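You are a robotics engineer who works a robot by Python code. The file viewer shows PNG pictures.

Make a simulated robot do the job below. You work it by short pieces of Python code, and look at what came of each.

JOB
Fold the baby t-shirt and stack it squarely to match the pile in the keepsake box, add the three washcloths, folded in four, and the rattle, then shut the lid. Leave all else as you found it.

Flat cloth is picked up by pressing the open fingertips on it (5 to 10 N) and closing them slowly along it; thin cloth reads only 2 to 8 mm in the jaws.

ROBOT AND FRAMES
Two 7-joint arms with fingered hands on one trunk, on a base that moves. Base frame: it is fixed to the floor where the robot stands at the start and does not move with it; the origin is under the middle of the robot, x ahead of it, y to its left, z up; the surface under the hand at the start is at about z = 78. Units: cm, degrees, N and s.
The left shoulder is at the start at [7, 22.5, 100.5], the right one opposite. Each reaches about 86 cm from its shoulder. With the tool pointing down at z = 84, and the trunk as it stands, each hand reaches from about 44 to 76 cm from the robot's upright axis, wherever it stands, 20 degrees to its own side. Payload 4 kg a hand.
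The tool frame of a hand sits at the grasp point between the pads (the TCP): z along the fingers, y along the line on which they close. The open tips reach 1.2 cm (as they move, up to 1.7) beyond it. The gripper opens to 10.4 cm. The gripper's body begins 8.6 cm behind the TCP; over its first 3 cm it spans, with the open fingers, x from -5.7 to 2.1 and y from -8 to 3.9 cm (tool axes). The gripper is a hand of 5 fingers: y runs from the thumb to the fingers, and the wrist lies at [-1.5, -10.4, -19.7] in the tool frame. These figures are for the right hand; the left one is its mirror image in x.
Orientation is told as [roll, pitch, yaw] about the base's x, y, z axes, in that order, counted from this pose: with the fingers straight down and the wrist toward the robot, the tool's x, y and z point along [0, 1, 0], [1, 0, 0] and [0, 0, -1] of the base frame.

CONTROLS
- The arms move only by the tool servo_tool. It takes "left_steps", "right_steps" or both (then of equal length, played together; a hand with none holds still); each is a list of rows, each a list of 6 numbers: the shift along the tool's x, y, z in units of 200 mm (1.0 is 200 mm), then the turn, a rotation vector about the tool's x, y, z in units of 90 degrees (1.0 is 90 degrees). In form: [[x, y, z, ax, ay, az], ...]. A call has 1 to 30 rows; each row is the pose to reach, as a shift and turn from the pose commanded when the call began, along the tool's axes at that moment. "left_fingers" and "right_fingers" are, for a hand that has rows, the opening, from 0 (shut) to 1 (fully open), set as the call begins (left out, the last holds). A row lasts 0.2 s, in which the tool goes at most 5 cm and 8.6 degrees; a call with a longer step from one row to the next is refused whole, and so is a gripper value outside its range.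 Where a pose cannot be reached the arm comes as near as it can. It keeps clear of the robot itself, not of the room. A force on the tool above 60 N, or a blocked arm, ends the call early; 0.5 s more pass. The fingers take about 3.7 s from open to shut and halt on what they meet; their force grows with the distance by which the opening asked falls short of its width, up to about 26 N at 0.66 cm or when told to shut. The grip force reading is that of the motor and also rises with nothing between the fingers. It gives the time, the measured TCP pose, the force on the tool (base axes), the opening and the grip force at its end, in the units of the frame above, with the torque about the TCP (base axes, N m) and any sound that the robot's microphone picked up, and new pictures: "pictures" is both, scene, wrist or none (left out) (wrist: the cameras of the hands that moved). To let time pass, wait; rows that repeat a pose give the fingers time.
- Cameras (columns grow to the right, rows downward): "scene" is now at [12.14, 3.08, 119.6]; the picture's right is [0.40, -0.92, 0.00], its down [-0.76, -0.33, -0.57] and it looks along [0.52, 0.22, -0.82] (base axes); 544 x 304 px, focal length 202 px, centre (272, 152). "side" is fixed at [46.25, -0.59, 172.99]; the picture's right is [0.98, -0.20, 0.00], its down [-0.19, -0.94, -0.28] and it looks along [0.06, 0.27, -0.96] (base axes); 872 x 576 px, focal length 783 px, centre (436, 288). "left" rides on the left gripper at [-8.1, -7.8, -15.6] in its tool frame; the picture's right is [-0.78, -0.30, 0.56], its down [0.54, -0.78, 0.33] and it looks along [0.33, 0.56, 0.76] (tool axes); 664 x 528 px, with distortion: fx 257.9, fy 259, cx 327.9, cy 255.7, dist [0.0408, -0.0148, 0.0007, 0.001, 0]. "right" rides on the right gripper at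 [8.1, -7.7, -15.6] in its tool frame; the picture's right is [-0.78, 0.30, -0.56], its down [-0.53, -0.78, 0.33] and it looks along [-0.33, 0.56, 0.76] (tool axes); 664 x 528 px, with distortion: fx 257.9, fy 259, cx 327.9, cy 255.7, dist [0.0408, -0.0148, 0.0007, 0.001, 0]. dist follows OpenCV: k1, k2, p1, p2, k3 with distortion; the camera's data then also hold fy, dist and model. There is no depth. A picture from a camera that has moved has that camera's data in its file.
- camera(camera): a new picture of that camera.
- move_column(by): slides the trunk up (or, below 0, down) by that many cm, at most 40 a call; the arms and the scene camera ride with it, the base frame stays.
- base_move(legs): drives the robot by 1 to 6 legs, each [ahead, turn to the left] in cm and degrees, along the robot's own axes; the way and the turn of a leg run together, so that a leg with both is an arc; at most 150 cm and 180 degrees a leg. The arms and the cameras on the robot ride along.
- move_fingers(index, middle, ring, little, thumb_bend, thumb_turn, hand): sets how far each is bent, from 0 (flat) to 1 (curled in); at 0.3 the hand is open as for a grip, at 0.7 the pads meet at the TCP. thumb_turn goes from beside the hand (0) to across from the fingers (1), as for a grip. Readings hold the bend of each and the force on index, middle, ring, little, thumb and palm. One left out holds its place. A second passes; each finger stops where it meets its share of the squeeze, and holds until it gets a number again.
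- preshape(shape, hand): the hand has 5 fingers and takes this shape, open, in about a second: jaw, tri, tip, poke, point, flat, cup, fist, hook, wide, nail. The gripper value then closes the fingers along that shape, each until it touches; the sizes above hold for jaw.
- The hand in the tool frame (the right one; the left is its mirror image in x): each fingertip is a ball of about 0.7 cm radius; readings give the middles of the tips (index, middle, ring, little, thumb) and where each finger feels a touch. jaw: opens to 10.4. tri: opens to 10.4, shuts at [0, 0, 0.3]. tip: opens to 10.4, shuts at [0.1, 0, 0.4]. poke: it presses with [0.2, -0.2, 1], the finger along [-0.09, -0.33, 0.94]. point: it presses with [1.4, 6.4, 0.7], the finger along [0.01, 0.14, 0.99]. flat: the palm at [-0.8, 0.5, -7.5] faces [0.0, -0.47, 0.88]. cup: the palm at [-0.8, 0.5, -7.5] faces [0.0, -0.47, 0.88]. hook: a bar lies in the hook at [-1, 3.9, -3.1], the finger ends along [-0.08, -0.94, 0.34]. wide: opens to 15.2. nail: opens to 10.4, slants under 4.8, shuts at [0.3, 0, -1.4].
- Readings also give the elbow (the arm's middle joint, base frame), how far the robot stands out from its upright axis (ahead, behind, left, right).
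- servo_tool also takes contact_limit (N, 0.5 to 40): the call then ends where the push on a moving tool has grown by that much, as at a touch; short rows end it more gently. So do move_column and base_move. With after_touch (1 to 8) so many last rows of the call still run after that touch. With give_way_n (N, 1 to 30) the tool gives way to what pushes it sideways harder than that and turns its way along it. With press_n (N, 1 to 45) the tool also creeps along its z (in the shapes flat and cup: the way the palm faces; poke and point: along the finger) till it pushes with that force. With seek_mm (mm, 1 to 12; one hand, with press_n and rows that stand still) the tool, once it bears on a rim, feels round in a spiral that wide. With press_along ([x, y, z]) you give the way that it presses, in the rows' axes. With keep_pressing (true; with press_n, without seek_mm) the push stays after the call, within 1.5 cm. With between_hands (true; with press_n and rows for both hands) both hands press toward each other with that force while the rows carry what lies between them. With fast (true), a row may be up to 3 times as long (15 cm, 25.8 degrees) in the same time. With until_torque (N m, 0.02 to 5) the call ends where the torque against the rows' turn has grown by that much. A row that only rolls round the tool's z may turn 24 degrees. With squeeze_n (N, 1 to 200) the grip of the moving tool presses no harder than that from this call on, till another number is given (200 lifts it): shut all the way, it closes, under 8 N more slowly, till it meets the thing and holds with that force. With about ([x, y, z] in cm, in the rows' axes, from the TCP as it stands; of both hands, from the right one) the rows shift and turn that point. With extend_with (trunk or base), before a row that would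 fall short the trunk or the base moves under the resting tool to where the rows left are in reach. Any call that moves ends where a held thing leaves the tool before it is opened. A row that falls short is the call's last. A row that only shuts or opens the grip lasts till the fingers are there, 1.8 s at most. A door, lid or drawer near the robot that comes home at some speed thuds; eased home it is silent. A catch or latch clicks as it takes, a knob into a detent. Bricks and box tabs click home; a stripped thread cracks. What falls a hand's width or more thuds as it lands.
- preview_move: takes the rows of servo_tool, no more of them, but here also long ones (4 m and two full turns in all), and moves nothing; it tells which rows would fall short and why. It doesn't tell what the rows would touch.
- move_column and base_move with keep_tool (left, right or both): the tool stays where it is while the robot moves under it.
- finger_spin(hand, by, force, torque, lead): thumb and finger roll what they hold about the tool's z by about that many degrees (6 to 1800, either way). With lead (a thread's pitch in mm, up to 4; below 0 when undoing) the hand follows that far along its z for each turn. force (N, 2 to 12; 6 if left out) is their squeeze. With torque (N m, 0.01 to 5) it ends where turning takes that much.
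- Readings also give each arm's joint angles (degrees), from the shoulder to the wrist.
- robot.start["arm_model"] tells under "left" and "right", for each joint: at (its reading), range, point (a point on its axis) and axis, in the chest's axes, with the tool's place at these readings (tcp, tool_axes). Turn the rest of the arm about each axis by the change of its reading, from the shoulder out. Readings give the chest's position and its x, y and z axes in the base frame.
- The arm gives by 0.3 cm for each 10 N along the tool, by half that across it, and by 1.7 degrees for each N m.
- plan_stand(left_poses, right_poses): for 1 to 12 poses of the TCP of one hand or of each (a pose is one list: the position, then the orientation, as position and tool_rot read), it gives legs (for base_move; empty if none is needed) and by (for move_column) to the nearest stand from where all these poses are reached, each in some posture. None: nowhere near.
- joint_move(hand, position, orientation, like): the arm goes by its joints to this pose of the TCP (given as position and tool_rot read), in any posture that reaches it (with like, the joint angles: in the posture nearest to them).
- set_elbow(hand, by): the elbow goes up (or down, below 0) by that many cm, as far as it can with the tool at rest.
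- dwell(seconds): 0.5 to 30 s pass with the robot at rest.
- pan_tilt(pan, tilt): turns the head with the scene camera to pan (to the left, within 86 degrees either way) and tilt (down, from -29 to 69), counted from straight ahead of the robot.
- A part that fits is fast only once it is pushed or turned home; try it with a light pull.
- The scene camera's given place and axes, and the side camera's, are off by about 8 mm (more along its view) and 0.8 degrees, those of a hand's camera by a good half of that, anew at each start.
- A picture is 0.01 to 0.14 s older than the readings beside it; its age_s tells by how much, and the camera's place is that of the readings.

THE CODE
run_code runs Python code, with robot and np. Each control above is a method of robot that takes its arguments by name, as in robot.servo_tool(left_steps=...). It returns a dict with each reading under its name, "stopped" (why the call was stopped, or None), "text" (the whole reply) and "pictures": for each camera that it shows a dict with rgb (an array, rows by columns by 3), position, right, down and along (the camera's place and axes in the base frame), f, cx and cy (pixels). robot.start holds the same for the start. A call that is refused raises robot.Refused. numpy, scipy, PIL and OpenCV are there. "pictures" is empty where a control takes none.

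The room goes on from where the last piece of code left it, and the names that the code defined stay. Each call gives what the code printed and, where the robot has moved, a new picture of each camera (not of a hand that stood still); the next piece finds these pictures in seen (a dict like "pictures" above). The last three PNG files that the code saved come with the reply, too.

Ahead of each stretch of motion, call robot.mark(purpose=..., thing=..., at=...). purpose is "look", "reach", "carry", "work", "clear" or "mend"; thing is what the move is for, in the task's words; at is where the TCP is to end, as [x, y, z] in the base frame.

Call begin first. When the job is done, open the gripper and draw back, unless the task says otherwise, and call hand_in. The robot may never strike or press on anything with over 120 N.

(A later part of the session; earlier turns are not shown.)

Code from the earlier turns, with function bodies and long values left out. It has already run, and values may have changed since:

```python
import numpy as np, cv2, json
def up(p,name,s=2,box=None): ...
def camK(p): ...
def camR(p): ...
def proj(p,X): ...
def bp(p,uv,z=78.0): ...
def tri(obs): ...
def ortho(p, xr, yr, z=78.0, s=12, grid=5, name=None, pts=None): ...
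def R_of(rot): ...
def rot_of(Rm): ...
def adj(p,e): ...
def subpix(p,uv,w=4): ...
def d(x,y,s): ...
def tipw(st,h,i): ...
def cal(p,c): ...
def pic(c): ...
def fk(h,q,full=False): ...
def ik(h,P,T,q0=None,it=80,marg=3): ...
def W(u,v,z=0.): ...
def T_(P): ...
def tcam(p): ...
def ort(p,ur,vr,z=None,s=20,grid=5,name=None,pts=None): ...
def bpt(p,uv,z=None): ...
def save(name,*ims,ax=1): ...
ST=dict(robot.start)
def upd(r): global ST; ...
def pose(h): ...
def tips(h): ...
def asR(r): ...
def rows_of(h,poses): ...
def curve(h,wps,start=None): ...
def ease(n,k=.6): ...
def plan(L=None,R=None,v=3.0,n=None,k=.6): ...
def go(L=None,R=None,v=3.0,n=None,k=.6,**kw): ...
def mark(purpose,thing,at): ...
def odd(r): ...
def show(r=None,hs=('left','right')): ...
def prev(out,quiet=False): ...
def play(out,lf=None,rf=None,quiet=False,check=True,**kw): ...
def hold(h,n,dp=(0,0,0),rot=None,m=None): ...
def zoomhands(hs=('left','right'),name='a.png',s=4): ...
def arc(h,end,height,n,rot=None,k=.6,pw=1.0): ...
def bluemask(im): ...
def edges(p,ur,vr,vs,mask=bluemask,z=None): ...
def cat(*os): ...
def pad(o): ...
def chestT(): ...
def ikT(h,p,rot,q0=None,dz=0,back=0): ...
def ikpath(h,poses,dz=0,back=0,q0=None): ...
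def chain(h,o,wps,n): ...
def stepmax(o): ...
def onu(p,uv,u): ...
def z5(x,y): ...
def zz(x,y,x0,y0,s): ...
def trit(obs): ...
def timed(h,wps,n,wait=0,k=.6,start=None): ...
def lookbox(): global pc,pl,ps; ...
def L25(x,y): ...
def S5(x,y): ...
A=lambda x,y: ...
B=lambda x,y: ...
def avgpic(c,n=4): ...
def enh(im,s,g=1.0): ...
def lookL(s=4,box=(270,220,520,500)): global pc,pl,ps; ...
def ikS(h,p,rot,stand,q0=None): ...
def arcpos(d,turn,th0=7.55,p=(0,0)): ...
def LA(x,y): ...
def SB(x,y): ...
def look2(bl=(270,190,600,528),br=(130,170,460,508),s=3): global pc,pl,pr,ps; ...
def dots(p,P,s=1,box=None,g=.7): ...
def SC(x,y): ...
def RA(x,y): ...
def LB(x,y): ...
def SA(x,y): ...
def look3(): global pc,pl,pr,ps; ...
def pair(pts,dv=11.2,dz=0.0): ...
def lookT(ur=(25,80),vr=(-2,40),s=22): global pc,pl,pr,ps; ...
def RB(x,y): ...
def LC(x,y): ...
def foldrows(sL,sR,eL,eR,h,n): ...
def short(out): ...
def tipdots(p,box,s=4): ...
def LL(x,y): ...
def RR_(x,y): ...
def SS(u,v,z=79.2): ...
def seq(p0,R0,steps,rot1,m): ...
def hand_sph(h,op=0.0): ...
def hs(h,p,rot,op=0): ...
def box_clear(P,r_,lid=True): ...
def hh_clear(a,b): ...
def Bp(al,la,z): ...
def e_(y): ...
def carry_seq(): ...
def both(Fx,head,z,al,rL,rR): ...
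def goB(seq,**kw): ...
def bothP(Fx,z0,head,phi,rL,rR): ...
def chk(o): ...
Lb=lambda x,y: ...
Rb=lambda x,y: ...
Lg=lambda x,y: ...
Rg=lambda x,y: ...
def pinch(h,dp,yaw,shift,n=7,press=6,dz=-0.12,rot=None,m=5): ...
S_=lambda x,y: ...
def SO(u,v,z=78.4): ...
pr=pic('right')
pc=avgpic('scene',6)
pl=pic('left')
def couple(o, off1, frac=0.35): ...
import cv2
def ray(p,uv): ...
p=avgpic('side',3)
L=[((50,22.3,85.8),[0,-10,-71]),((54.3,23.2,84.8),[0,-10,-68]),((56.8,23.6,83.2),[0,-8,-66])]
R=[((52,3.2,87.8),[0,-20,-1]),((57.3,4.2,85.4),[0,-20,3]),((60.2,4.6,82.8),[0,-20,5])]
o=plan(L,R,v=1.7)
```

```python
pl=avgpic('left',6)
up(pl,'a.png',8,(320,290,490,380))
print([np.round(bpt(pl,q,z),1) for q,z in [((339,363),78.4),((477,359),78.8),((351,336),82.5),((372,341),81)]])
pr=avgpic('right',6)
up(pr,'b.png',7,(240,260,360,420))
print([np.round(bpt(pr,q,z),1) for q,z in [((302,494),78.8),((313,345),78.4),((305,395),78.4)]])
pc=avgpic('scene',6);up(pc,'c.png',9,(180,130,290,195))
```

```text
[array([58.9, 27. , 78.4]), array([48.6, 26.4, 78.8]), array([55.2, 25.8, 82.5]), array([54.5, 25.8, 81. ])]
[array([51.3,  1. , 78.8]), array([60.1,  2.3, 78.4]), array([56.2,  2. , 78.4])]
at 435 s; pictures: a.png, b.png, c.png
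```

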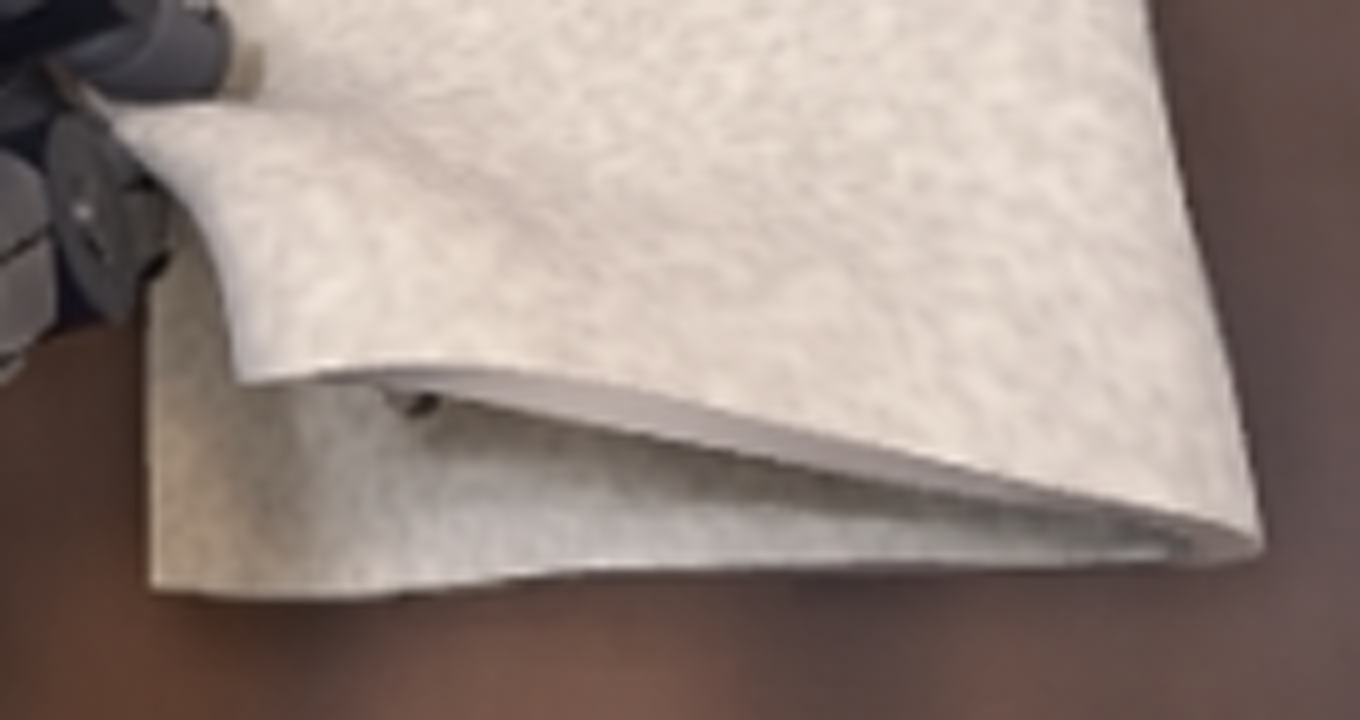

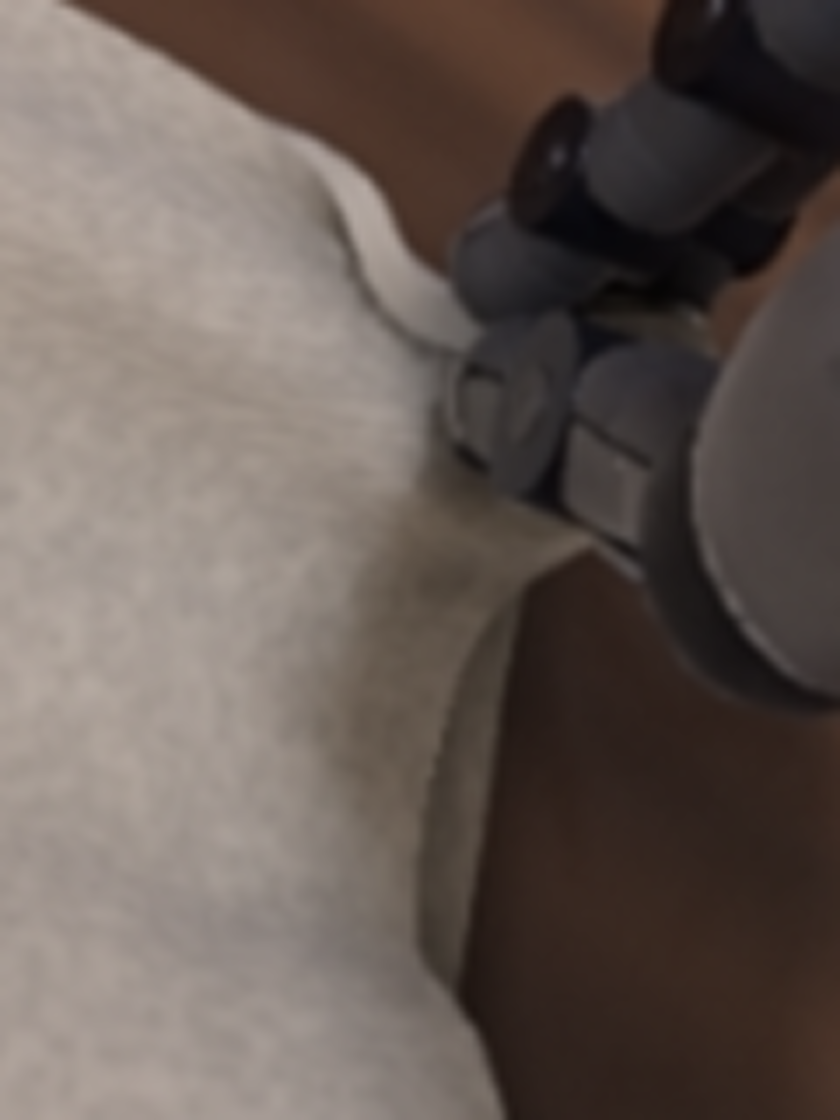

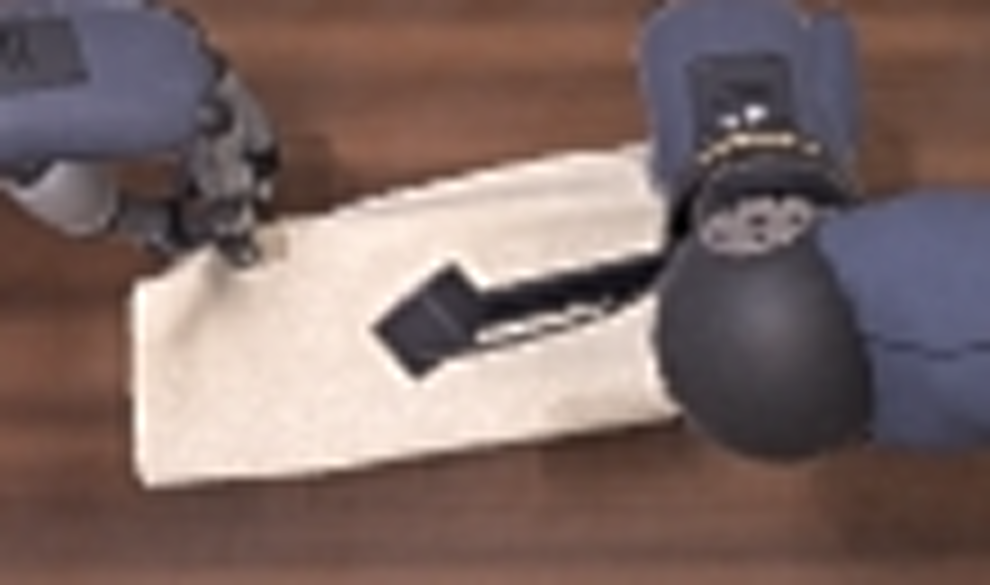

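```python
from scipy.spatial.transform import Rotation as Ro
RL=Ro.from_rotvec(np.radians(33)*np.array([0.53,-0.85,0])).as_matrix()@asR([0,-8,-66])
print(rot_of(RL))
L=[((54.5,23.4,85.0),None),((52.0,23.2,85.6),list(rot_of(RL)))]
L[0]=(L[0][0],list(rot_of(Ro.from_rotvec(np.radians(16)*np.array([0.53,-0.85,0])).as_matrix()@asR([0,-8,-66]))))
R=[((58.3,4.5,85.3),[0,-22,5]),((55.5,4.2,86.6),[0,-25,5])]
o=plan(L,R,n=6)
chk(o);print(short(o), [round(float(np.linalg.norm(a[0]-b[0])),1) for a,b in zip(o['left'],o['right'])])
mark('mend','beige washcloth',(52,23.2,85.6))
r=play(o)
lookT((35,70),(-3,35),22)
up(pl,'b.png',3,(220,120,460,440))
up(pr,'c.png',3,(0,130,380,440))
```

```text
[ 32.73  -2.41 -69.05]
hh 8.3 box [np.float64(8.6), np.float64(17.6)]
OK [19.3, 19.3, 19.3, 19.3, 19.3, 19.3]
t 436.4 stopped: None {'stops so far': 1}
  left [51.96 23.16 85.59] [ 32.8   -2.3  -69.45] F [ 2.49 -2.8  -0.2 ] w 0.0 gf 26.1 [0.0, 0.0, 0.1, 0.0, 0.1, 0.0]
  right [55.57  4.27 86.65] [  0.7  -24.8    4.85] F [ 0.49  6.22 -2.5 ] w 0.0 gf 25.7 [0.1, 0.1, 0.0, 0.0, 0.1, 0.0]
at 437 s; pictures: scene, right, left, side, a.png, b.png, c.png
```

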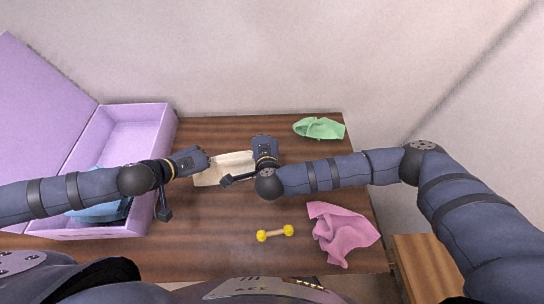

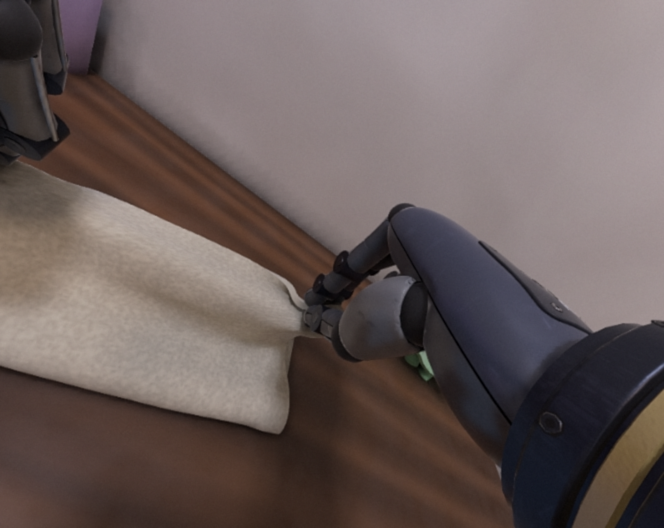

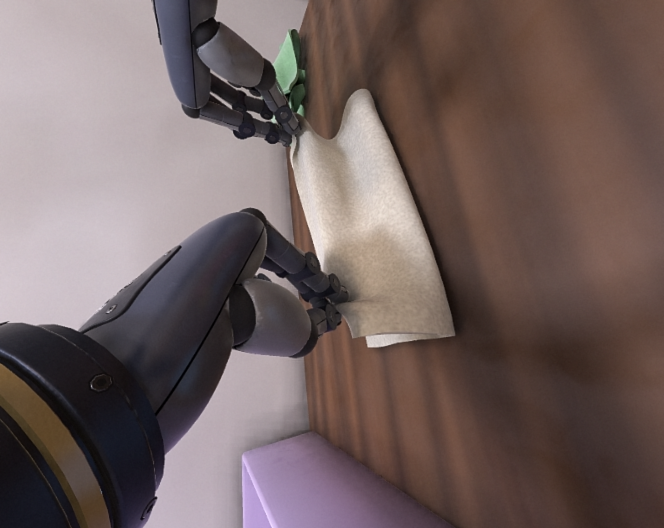

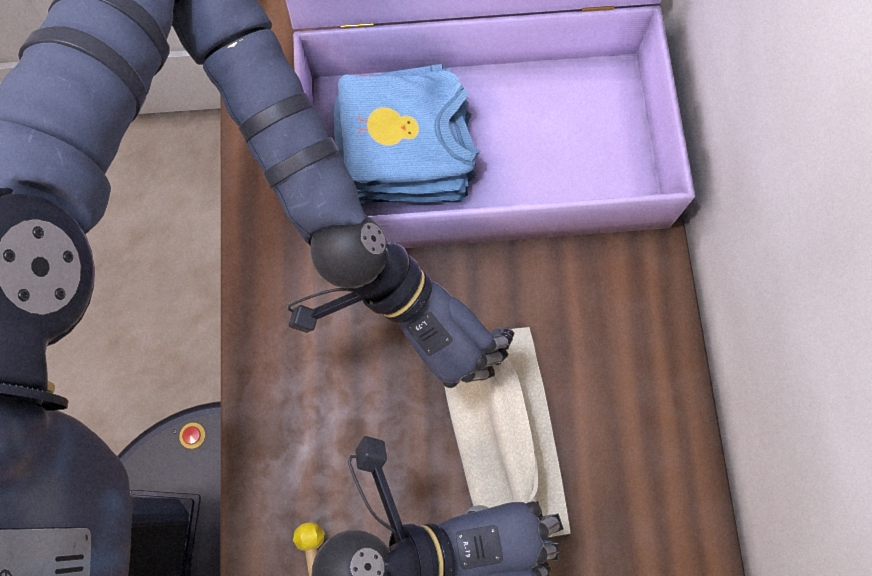

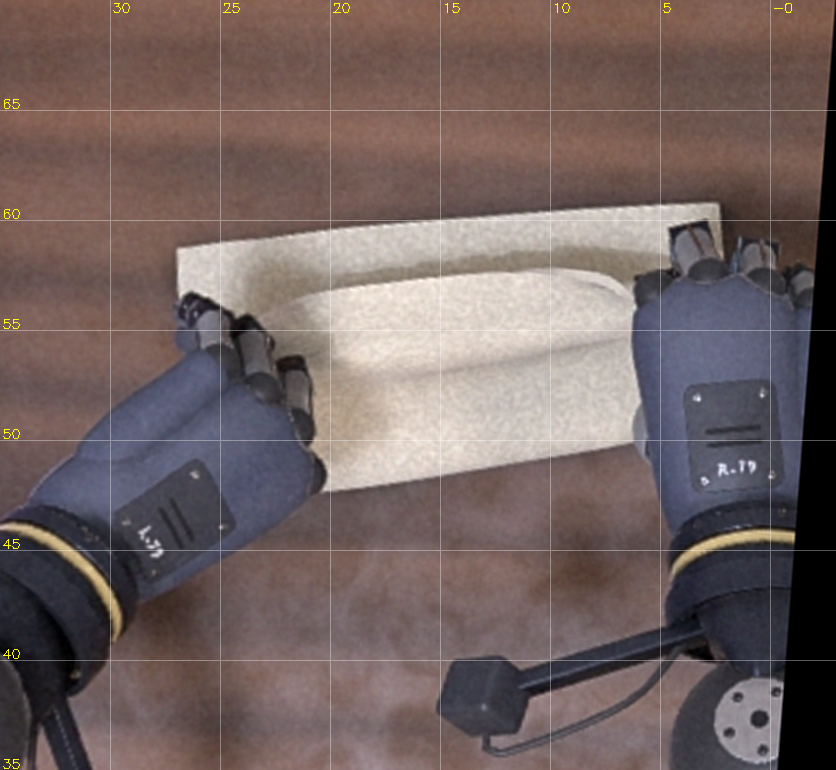

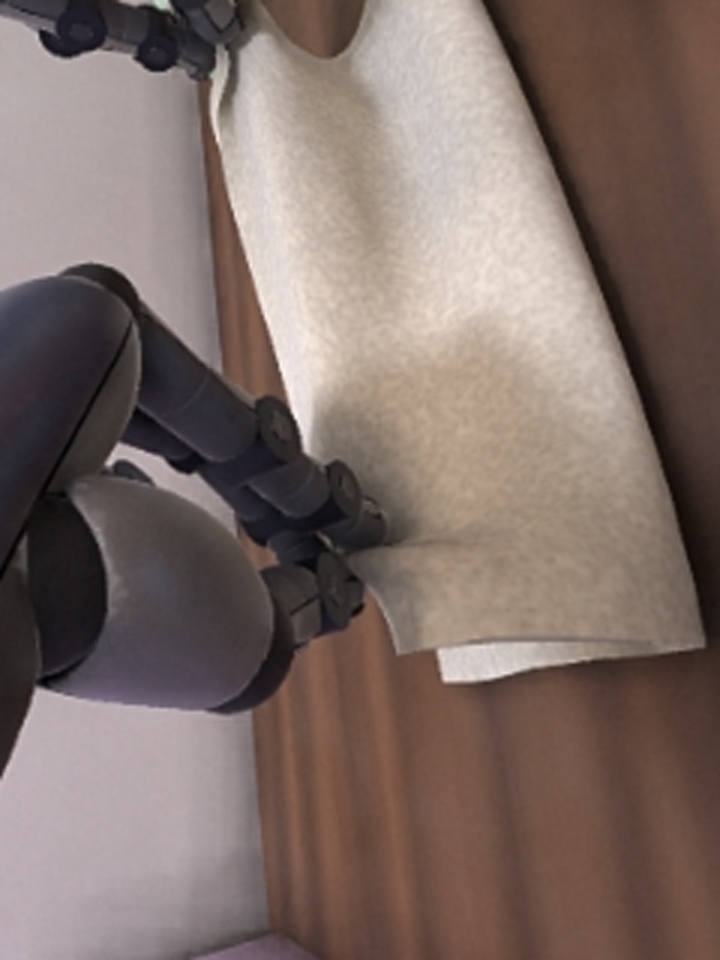

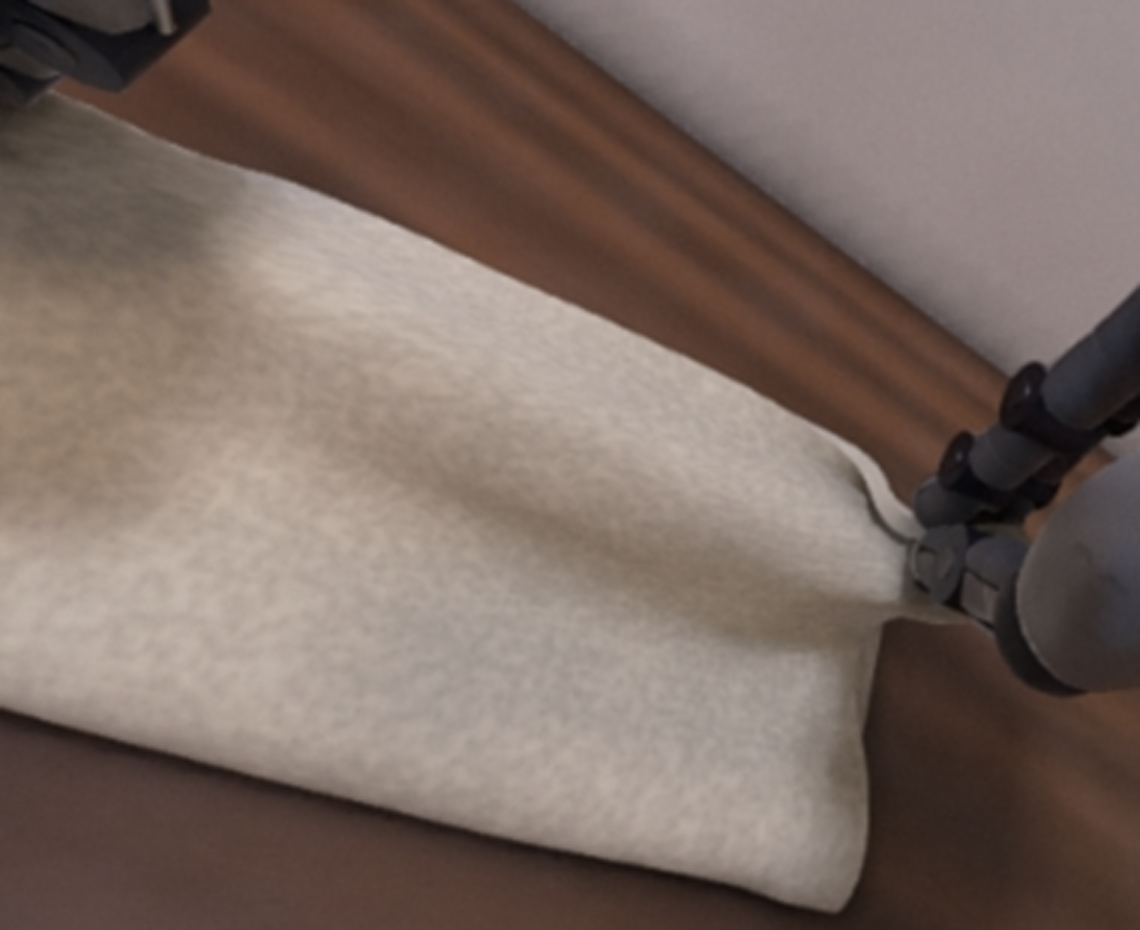

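```python
print(ST.get('chest') if isinstance(ST,dict) else None)
L=[((46.5,22.6,86.0),[18,-6,-62]),((41.5,22.0,84.0),[5,-6,-52]),((38.3,21.8,80.8),[0,-4,-45])]
R=[((50,3.7,88.2),[0,-18,3]),((44,3.1,87.6),[0,-10,1]),((39.8,2.8,84.6),[0,-5,0])]
o=plan(L,R,v=2.0)
chk(o);print(short(o), [round(float(np.linalg.norm(a[0]-b[0])),1) for a,b in zip(o['left'],o['right'])])
for yaw in (0,-20,-35,-50):
    o2=plan([((45,22,86),[0,0,yaw]),((36.5,22.5,80),[0,-2,yaw])],[((45,3,88),[0,-10,0]),((39.8,2.8,84.6),[0,-5,0])],v=3)
    print(yaw,short(o2));chk(o2)
```

```text
None
hh 8.5 box [np.float64(9.0), np.float64(22.9)]
OK [19.3, 19.3, 19.3, 19.3, 19.3, 19.3, 19.3, 19.3, 19.3, 19.3, 19.4, 19.4]
0 OK
hh -0.0 box [np.float64(10.1), np.float64(22.7)]
-20 OK
hh 2.3 box [np.float64(10.4), np.float64(22.8)]
-35 OK
hh 5.0 box [np.float64(9.2), np.float64(22.9)]
-50 OK
hh 7.9 box [np.float64(8.2), np.float64(23.1)]
at 437 s; pictures: scene, side
```

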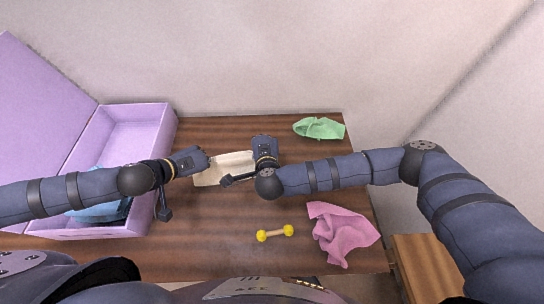

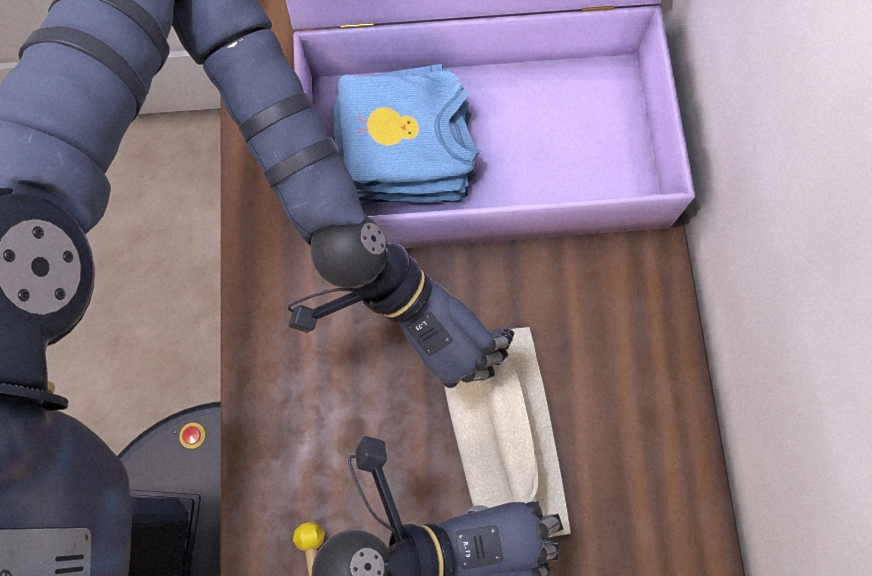

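```python
L=[((46.5,22.6,86.0),[18,-6,-67]),((41.5,22.0,84.0),[0,-6,-64]),((38.0,21.8,81.0),[-10,-4,-62])]
R=[((50,3.7,88.2),[0,-18,3]),((44,3.1,87.6),[0,-10,1]),((39.8,2.8,84.3),[0,-3,0])]
o=plan(L,R,v=2.1)
chk(o);print(short(o))
mark('mend','beige washcloth',(38,21.8,81))
r=play(o)
pl0=pic('left');ps0=pic('side')
o={'left':seq(pose('left')[0],pose('left')[1],[(0,0,0),(-0.1,0,0),(-0.3,0.1,0.1),(-0.8,0.3,0.5),(-1.5,0.6,1.6),(-2.2,1.0,3.2),(-2.6,1.4,4.8),(-2.8,1.6,5.8)],[0,-2,-50],8)}
print(type(o['left']),len(o['left']),np.round(o['left'][-1][0],1),rot_of(o['left'][-1][1]),rot_of(o['left'][2][1]))
up(pl0,'b.png',3,(200,120,460,440))
ort(ps0,(25,70),(-3,35),s=20,name='a.png')
```

```text
hh 8.5 box [np.float64(7.1), np.float64(22.9)]
OK
t 439.3 stopped: None {'stops so far': 1}
  left [38.07 21.8  81.07] [ -9.8   -4.   -61.65] F [ 1.12 -0.86  1.2 ] w 0.0 gf 26.0 [0.0, 0.0, 0.1, 0.0, 0.0, 0.0]
  right [39.88  2.76 84.21] [-0.6  -3.3  -0.15] F [ 1.19  4.7  -0.7 ] w 0.0 gf 26.4 [0.0, 0.1, 0.0, 0.0, 0.0, 0.0]
<class 'list'> 8 [35.3 23.4 86.9] [  0.  -2. -50.] [ -6.17  -3.02 -57.32]
at 439 s; pictures: scene, right, left, side, b.png, a.png
```

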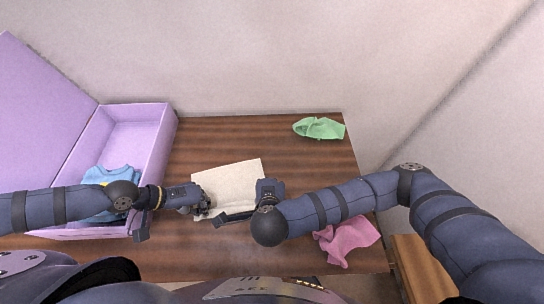

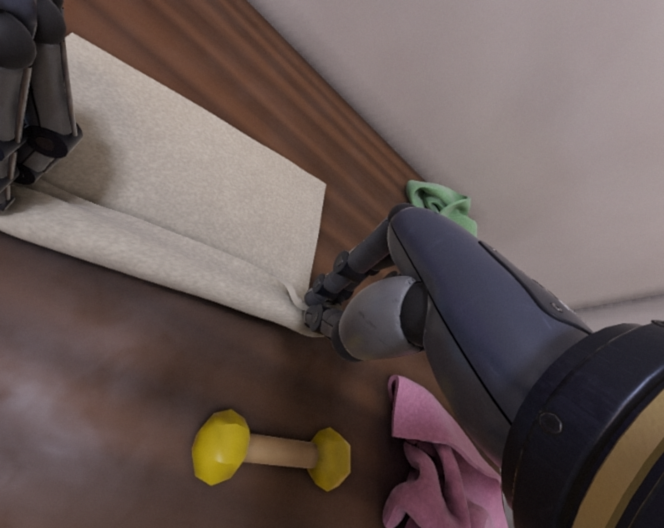

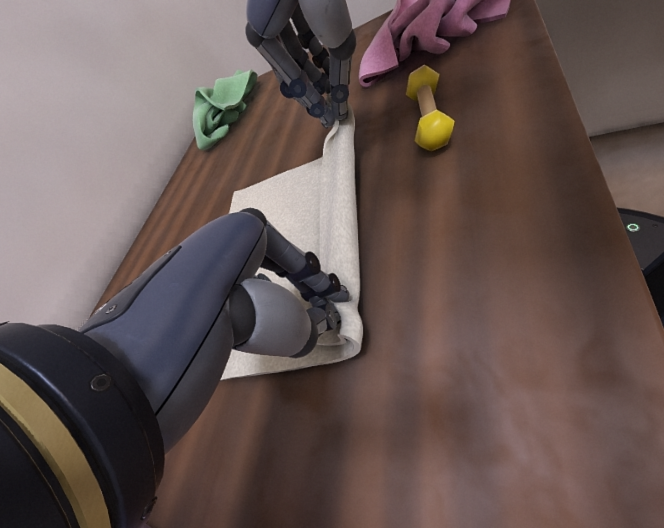

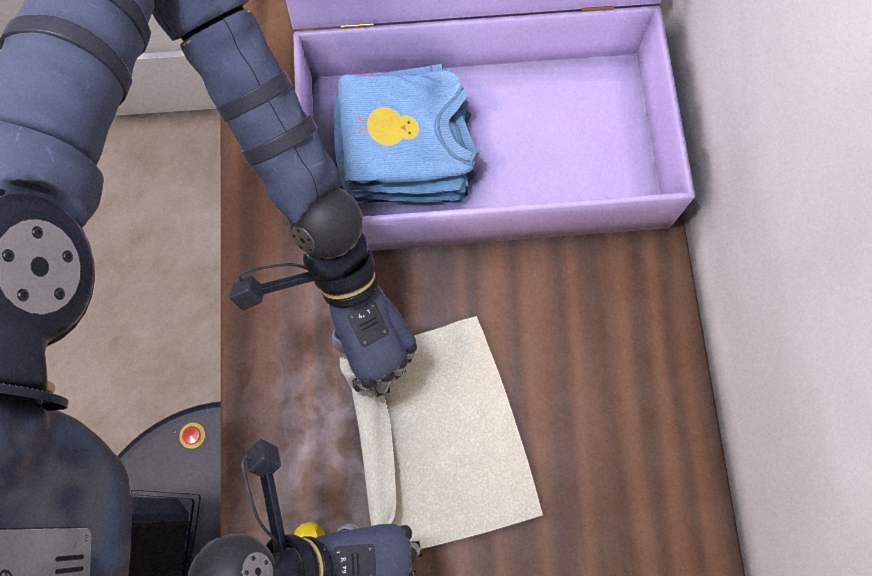

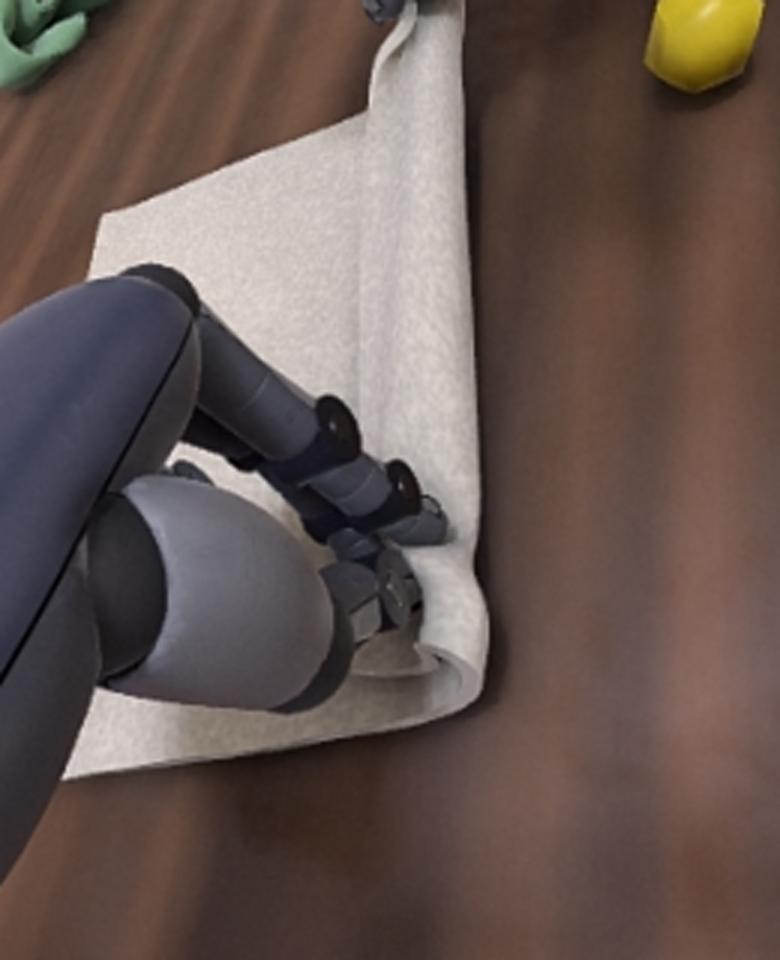

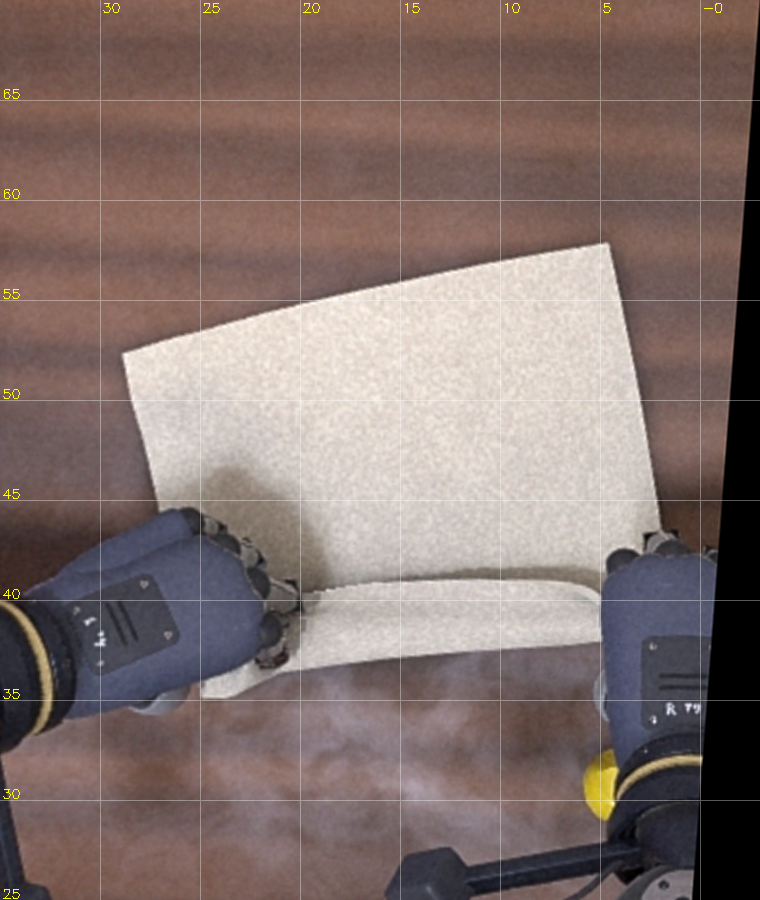

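```python
o={'left':seq(pose('left')[0],pose('left')[1],[(-0.2,0,0.1),(-0.6,0,0.4),(-1.2,0.1,0.9),(-2.0,0.2,1.7),(-3.0,0.5,2.9),(-3.9,0.9,4.3),(-4.5,1.4,5.7),(-4.8,1.7,6.6)],[0,-2,-55],8)}
print(short(o))
mark('mend','beige washcloth',(33.3,23.5,87.7))
r=play(o,lf=0.43)
lookT((20,65),(-3,35),20)
up(pl,'b.png',2,(180,60,560,520))
up(pr,'c.png',2,(0,0,420,420))
```

```text
left hand would fall short: row 7, 8 (row 7: joint 4 at its end (1 is at the shoulder); short by 0.7 cm and 1.0 degrees; the last pose is in reach wit
left hand would fall short: row 7, 8 (row 7: joint 4 at its end (1 is at the shoulder); short by 0.7 cm and 1.0 degrees; the last pose is in reach with the trunk moved by 5.0 cm; with extend_with the robot looks for a place from which the rows are in reach)
Traceback (most recent call last):
  File "code200", line 4, in <module>
    r=play(o,lf=0.43)
  File "code9", line 16, in play
    if check and not prev(out,True): raise RuntimeError('not in reach; nothing moved')
                                     ^^^^^^^^^^^^^^^^^^^^^^^^^^^^^^^^^^^^^^^^^^^^^^^^^
RuntimeError: not in reach; nothing moved
at 439 s; pictures: scene, side
```

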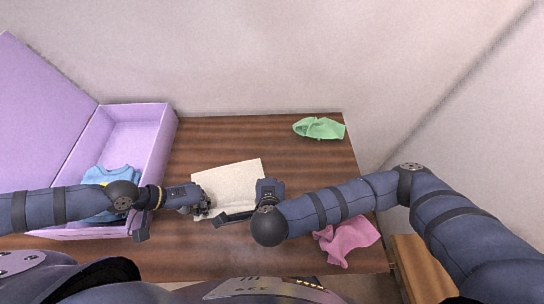

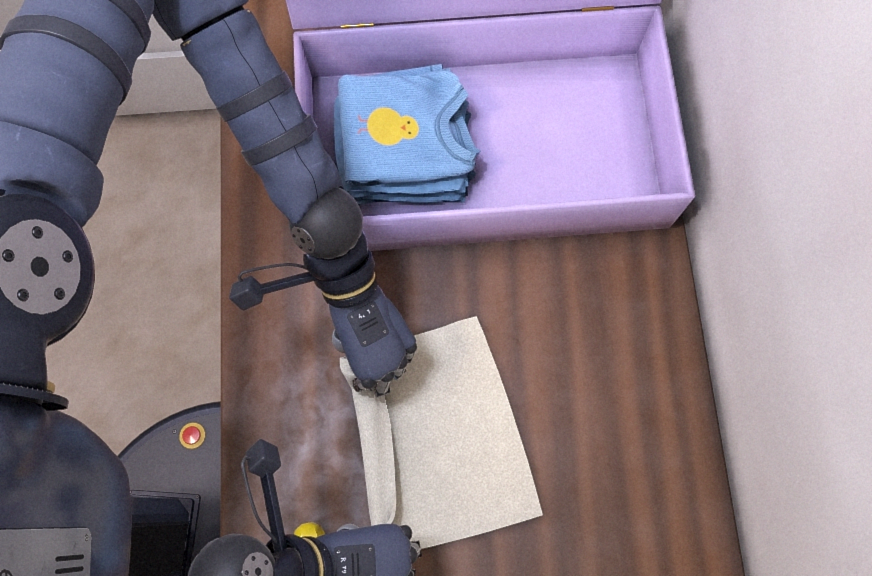

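```python
o={'left':seq(pose('left')[0],pose('left')[1],[(-0.2,0,0.1),(-0.6,0,0.4),(-1.2,0.1,0.9),(-1.8,0.3,1.7),(-2.2,0.7,2.9),(-2.3,1.2,4.1),(-2.3,1.7,5.2),(-2.3,2.0,5.8)],[0,-2,-62],8)}
print(short(o))
mark('mend','beige washcloth',(35.8,23.8,86.9))
r=play(o,lf=0.43)
lookT((20,65),(-3,35),20)
up(pl,'b.png',2,(180,60,560,520))
up(pr,'c.png',2,(0,0,420,420))
```

```text
OK
t 442.0 stopped: None {'stops so far': 1}
  left [35.6  23.97 86.81] [ -0.1   -1.8  -61.85] F [ 3.13  0.72 -0.9 ] w 4.47 gf 0.0 [0.0, 0.0, 0.0, 0.0, 0.1, 0.0]
at 442 s; pictures: scene, left, side, a.png, b.png, c.png
```

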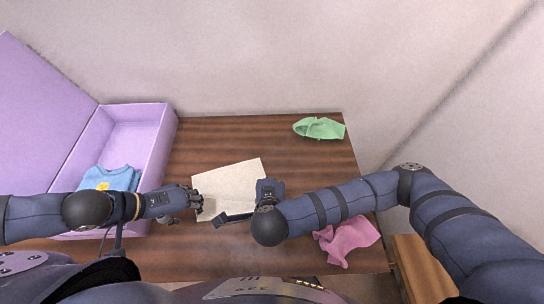

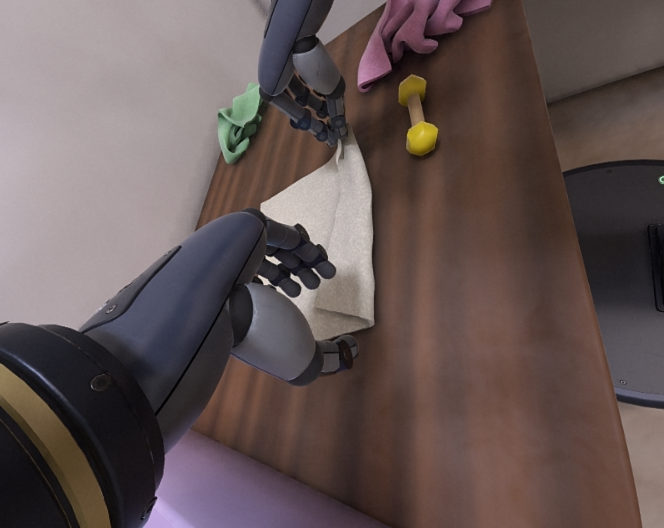

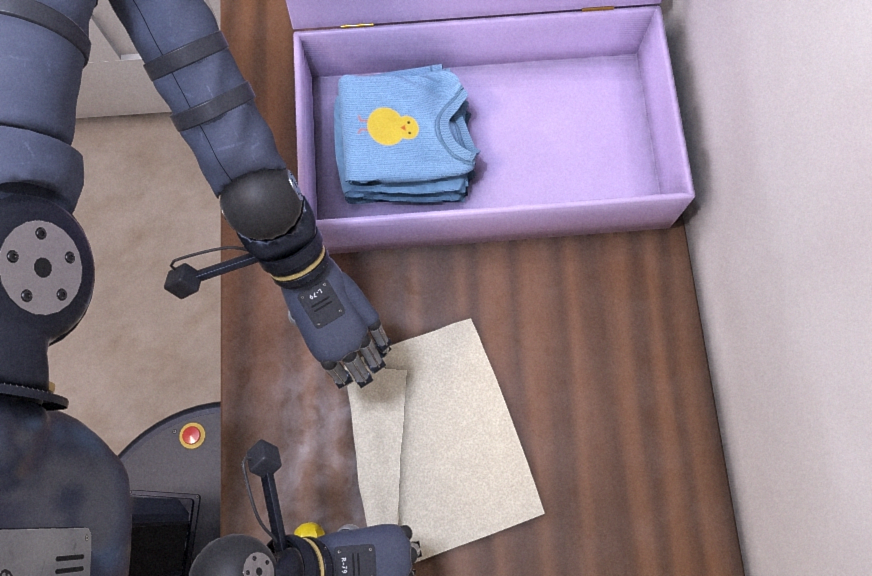

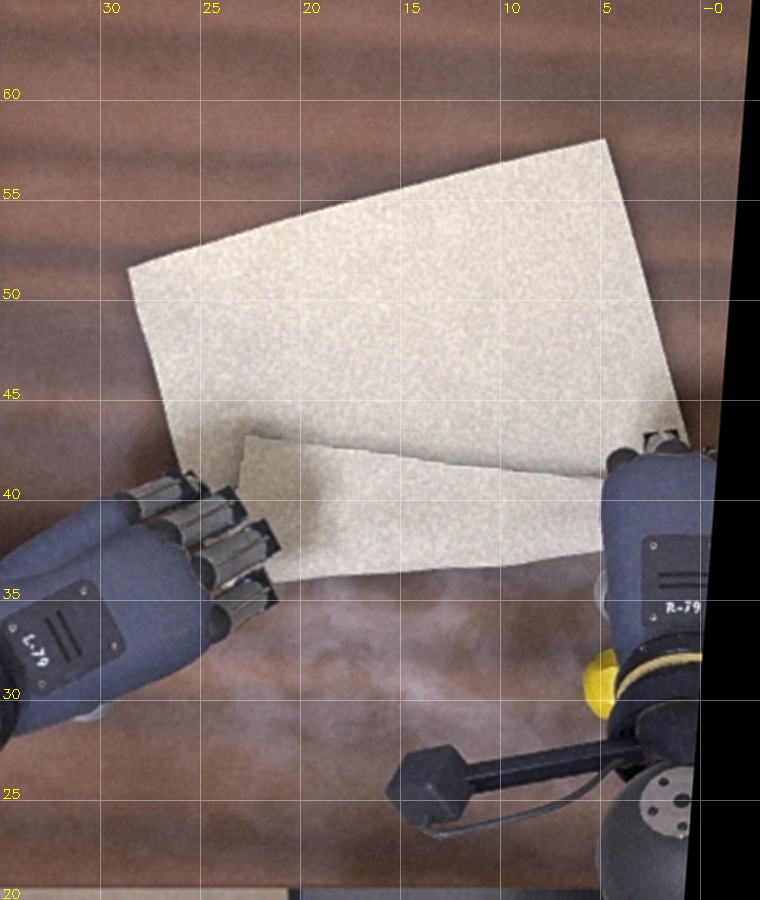

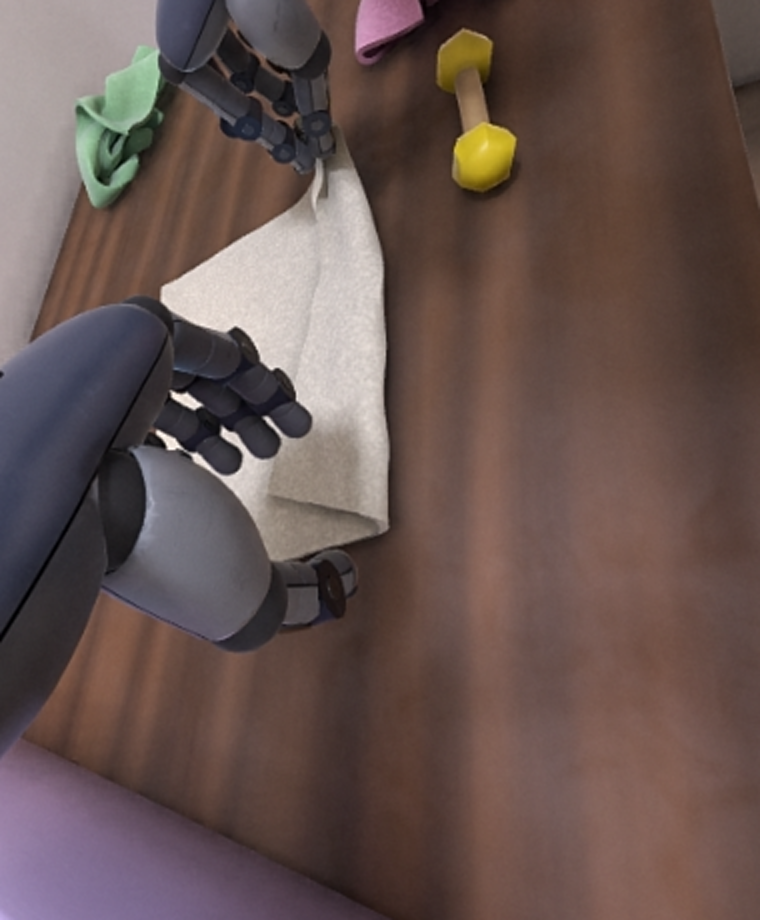

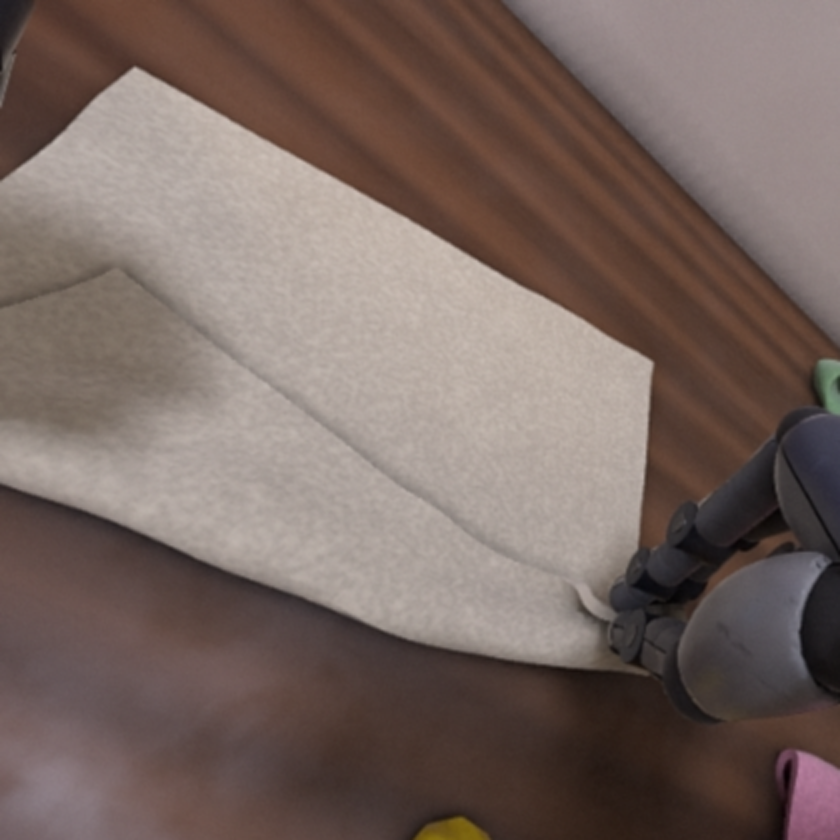

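```python
def edge_targets(BL,BR,din=3.4,ds=2.0):
    BL=np.array(BL,float);BR=np.array(BR,float)
    e1=(BL-BR)/np.linalg.norm(BL-BR);n=np.array([e1[1],-e1[0]])
    return BL-din*n-ds*e1,BR-din*n+ds*e1,np.degrees(np.arctan2(n[1],n[0]))
tl,tr,yw=edge_targets((51.6,28.6),(58.0,4.8));print(tl,tr,yw)
n=16
oL=timed('left',[((41,25.3,87),[-3,-2,-25]),((tl[0],tl[1],83),[-6,-2,yw-3])],n)
oR=timed('right',[((41.2,2.8,83.6),[0,-3,1]),((44,3.2,86.0),[2,-3,5]),((50,4.7,86),[5,-2,12]),((tr[0],tr[1],83),[6,-2,yw+3])],n,wait=2)
o={'left':oL,'right':oR}
print(len(oL),len(oR));chk(o);print(short(o))
print(np.round([q[0] for q in oR],1).tolist())
```

```text
[48.84 25.79] [54.2   5.85] 15.051219992590974
16 18
hh 4.6 box [np.float64(5.9), np.float64(20.4)]
OK
[[39.9, 2.7, 84.1], [39.9, 2.7, 84.1], [40.4, 2.7, 83.8], [41.0, 2.8, 83.6], [41.8, 2.9, 83.8], [42.6, 3.0, 84.7], [43.4, 3.1, 85.7], [44.4, 3.3, 86.0], [45.7, 3.6, 86.0], [47.0, 3.9, 86.0], [48.4, 4.3, 86.0], [49.7, 4.6, 86.0], [50.8, 4.9, 85.9], [51.7, 5.2, 85.4], [52.6, 5.4, 84.7], [53.3, 5.6, 84.0], [53.8, 5.7, 83.4], [54.2, 5.8, 83.0]]
at 442 s; pictures: scene, side
```

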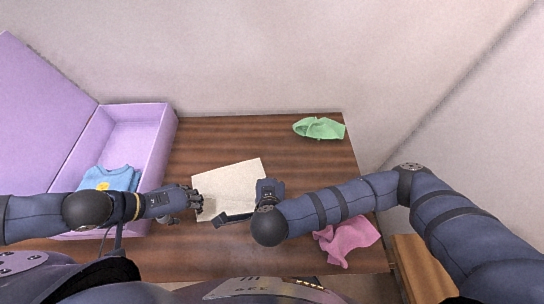

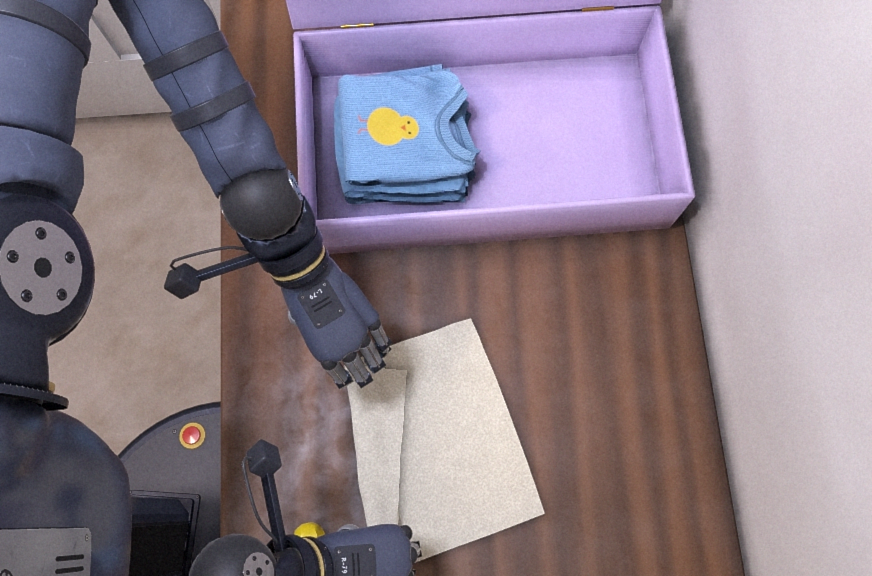

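```python
oL=timed('left',[((41,25.3,87),[-3,-2,-25]),((tl[0],tl[1],83),[-6,-2,yw-3])],18)
o={'left':oL,'right':oR};chk(o)
mark('reach','beige washcloth',(tl[0],tl[1],83))
r=play(o,lf=0.40,rf=0.40)
lookT((28,65),(-3,35),20)
def below(h,p,z=78.4):
    t=tips(h).copy();t[:,2]=z;return t
dl=dots(pl,below('left',pl),3,(220,200,440,440));dr=dots(pr,below('right',pr),3,(220,200,440,440))
save('b.png',dl,dr)
print(tips('left'));print(tips('right'))
```

```text
hh 4.8 box [np.float64(5.9), np.float64(20.4)]
t 446.1 stopped: None {'stops so far': 1}
  left [48.89 25.62 82.98] [-6.2  -1.8  11.75] F [1.16 1.16 0.2 ] w 4.11 gf 0.1 [0.0, 0.0, 0.1, 0.1, 0.0, 0.0]
  right [54.18  5.8  83.03] [ 6.1  -1.9  17.85] F [-0.12  0.89 -0.6 ] w 4.13 gf 0.1 [0.1, 0.0, 0.0, 0.0, 0.1, 0.0]
[[51.8  25.57 82.74]
 [51.48 27.3  82.55]
 [51.22 28.87 82.72]
 [51.03 30.45 83.82]
 [46.03 24.99 82.51]]
[[56.65  7.27 82.78]
 [57.2   5.68 82.61]
 [57.79  4.11 82.79]
 [58.46  2.61 83.81]
 [51.48  4.94 82.59]]
at 446 s; pictures: scene, right, left, side, a.png, b.png
```

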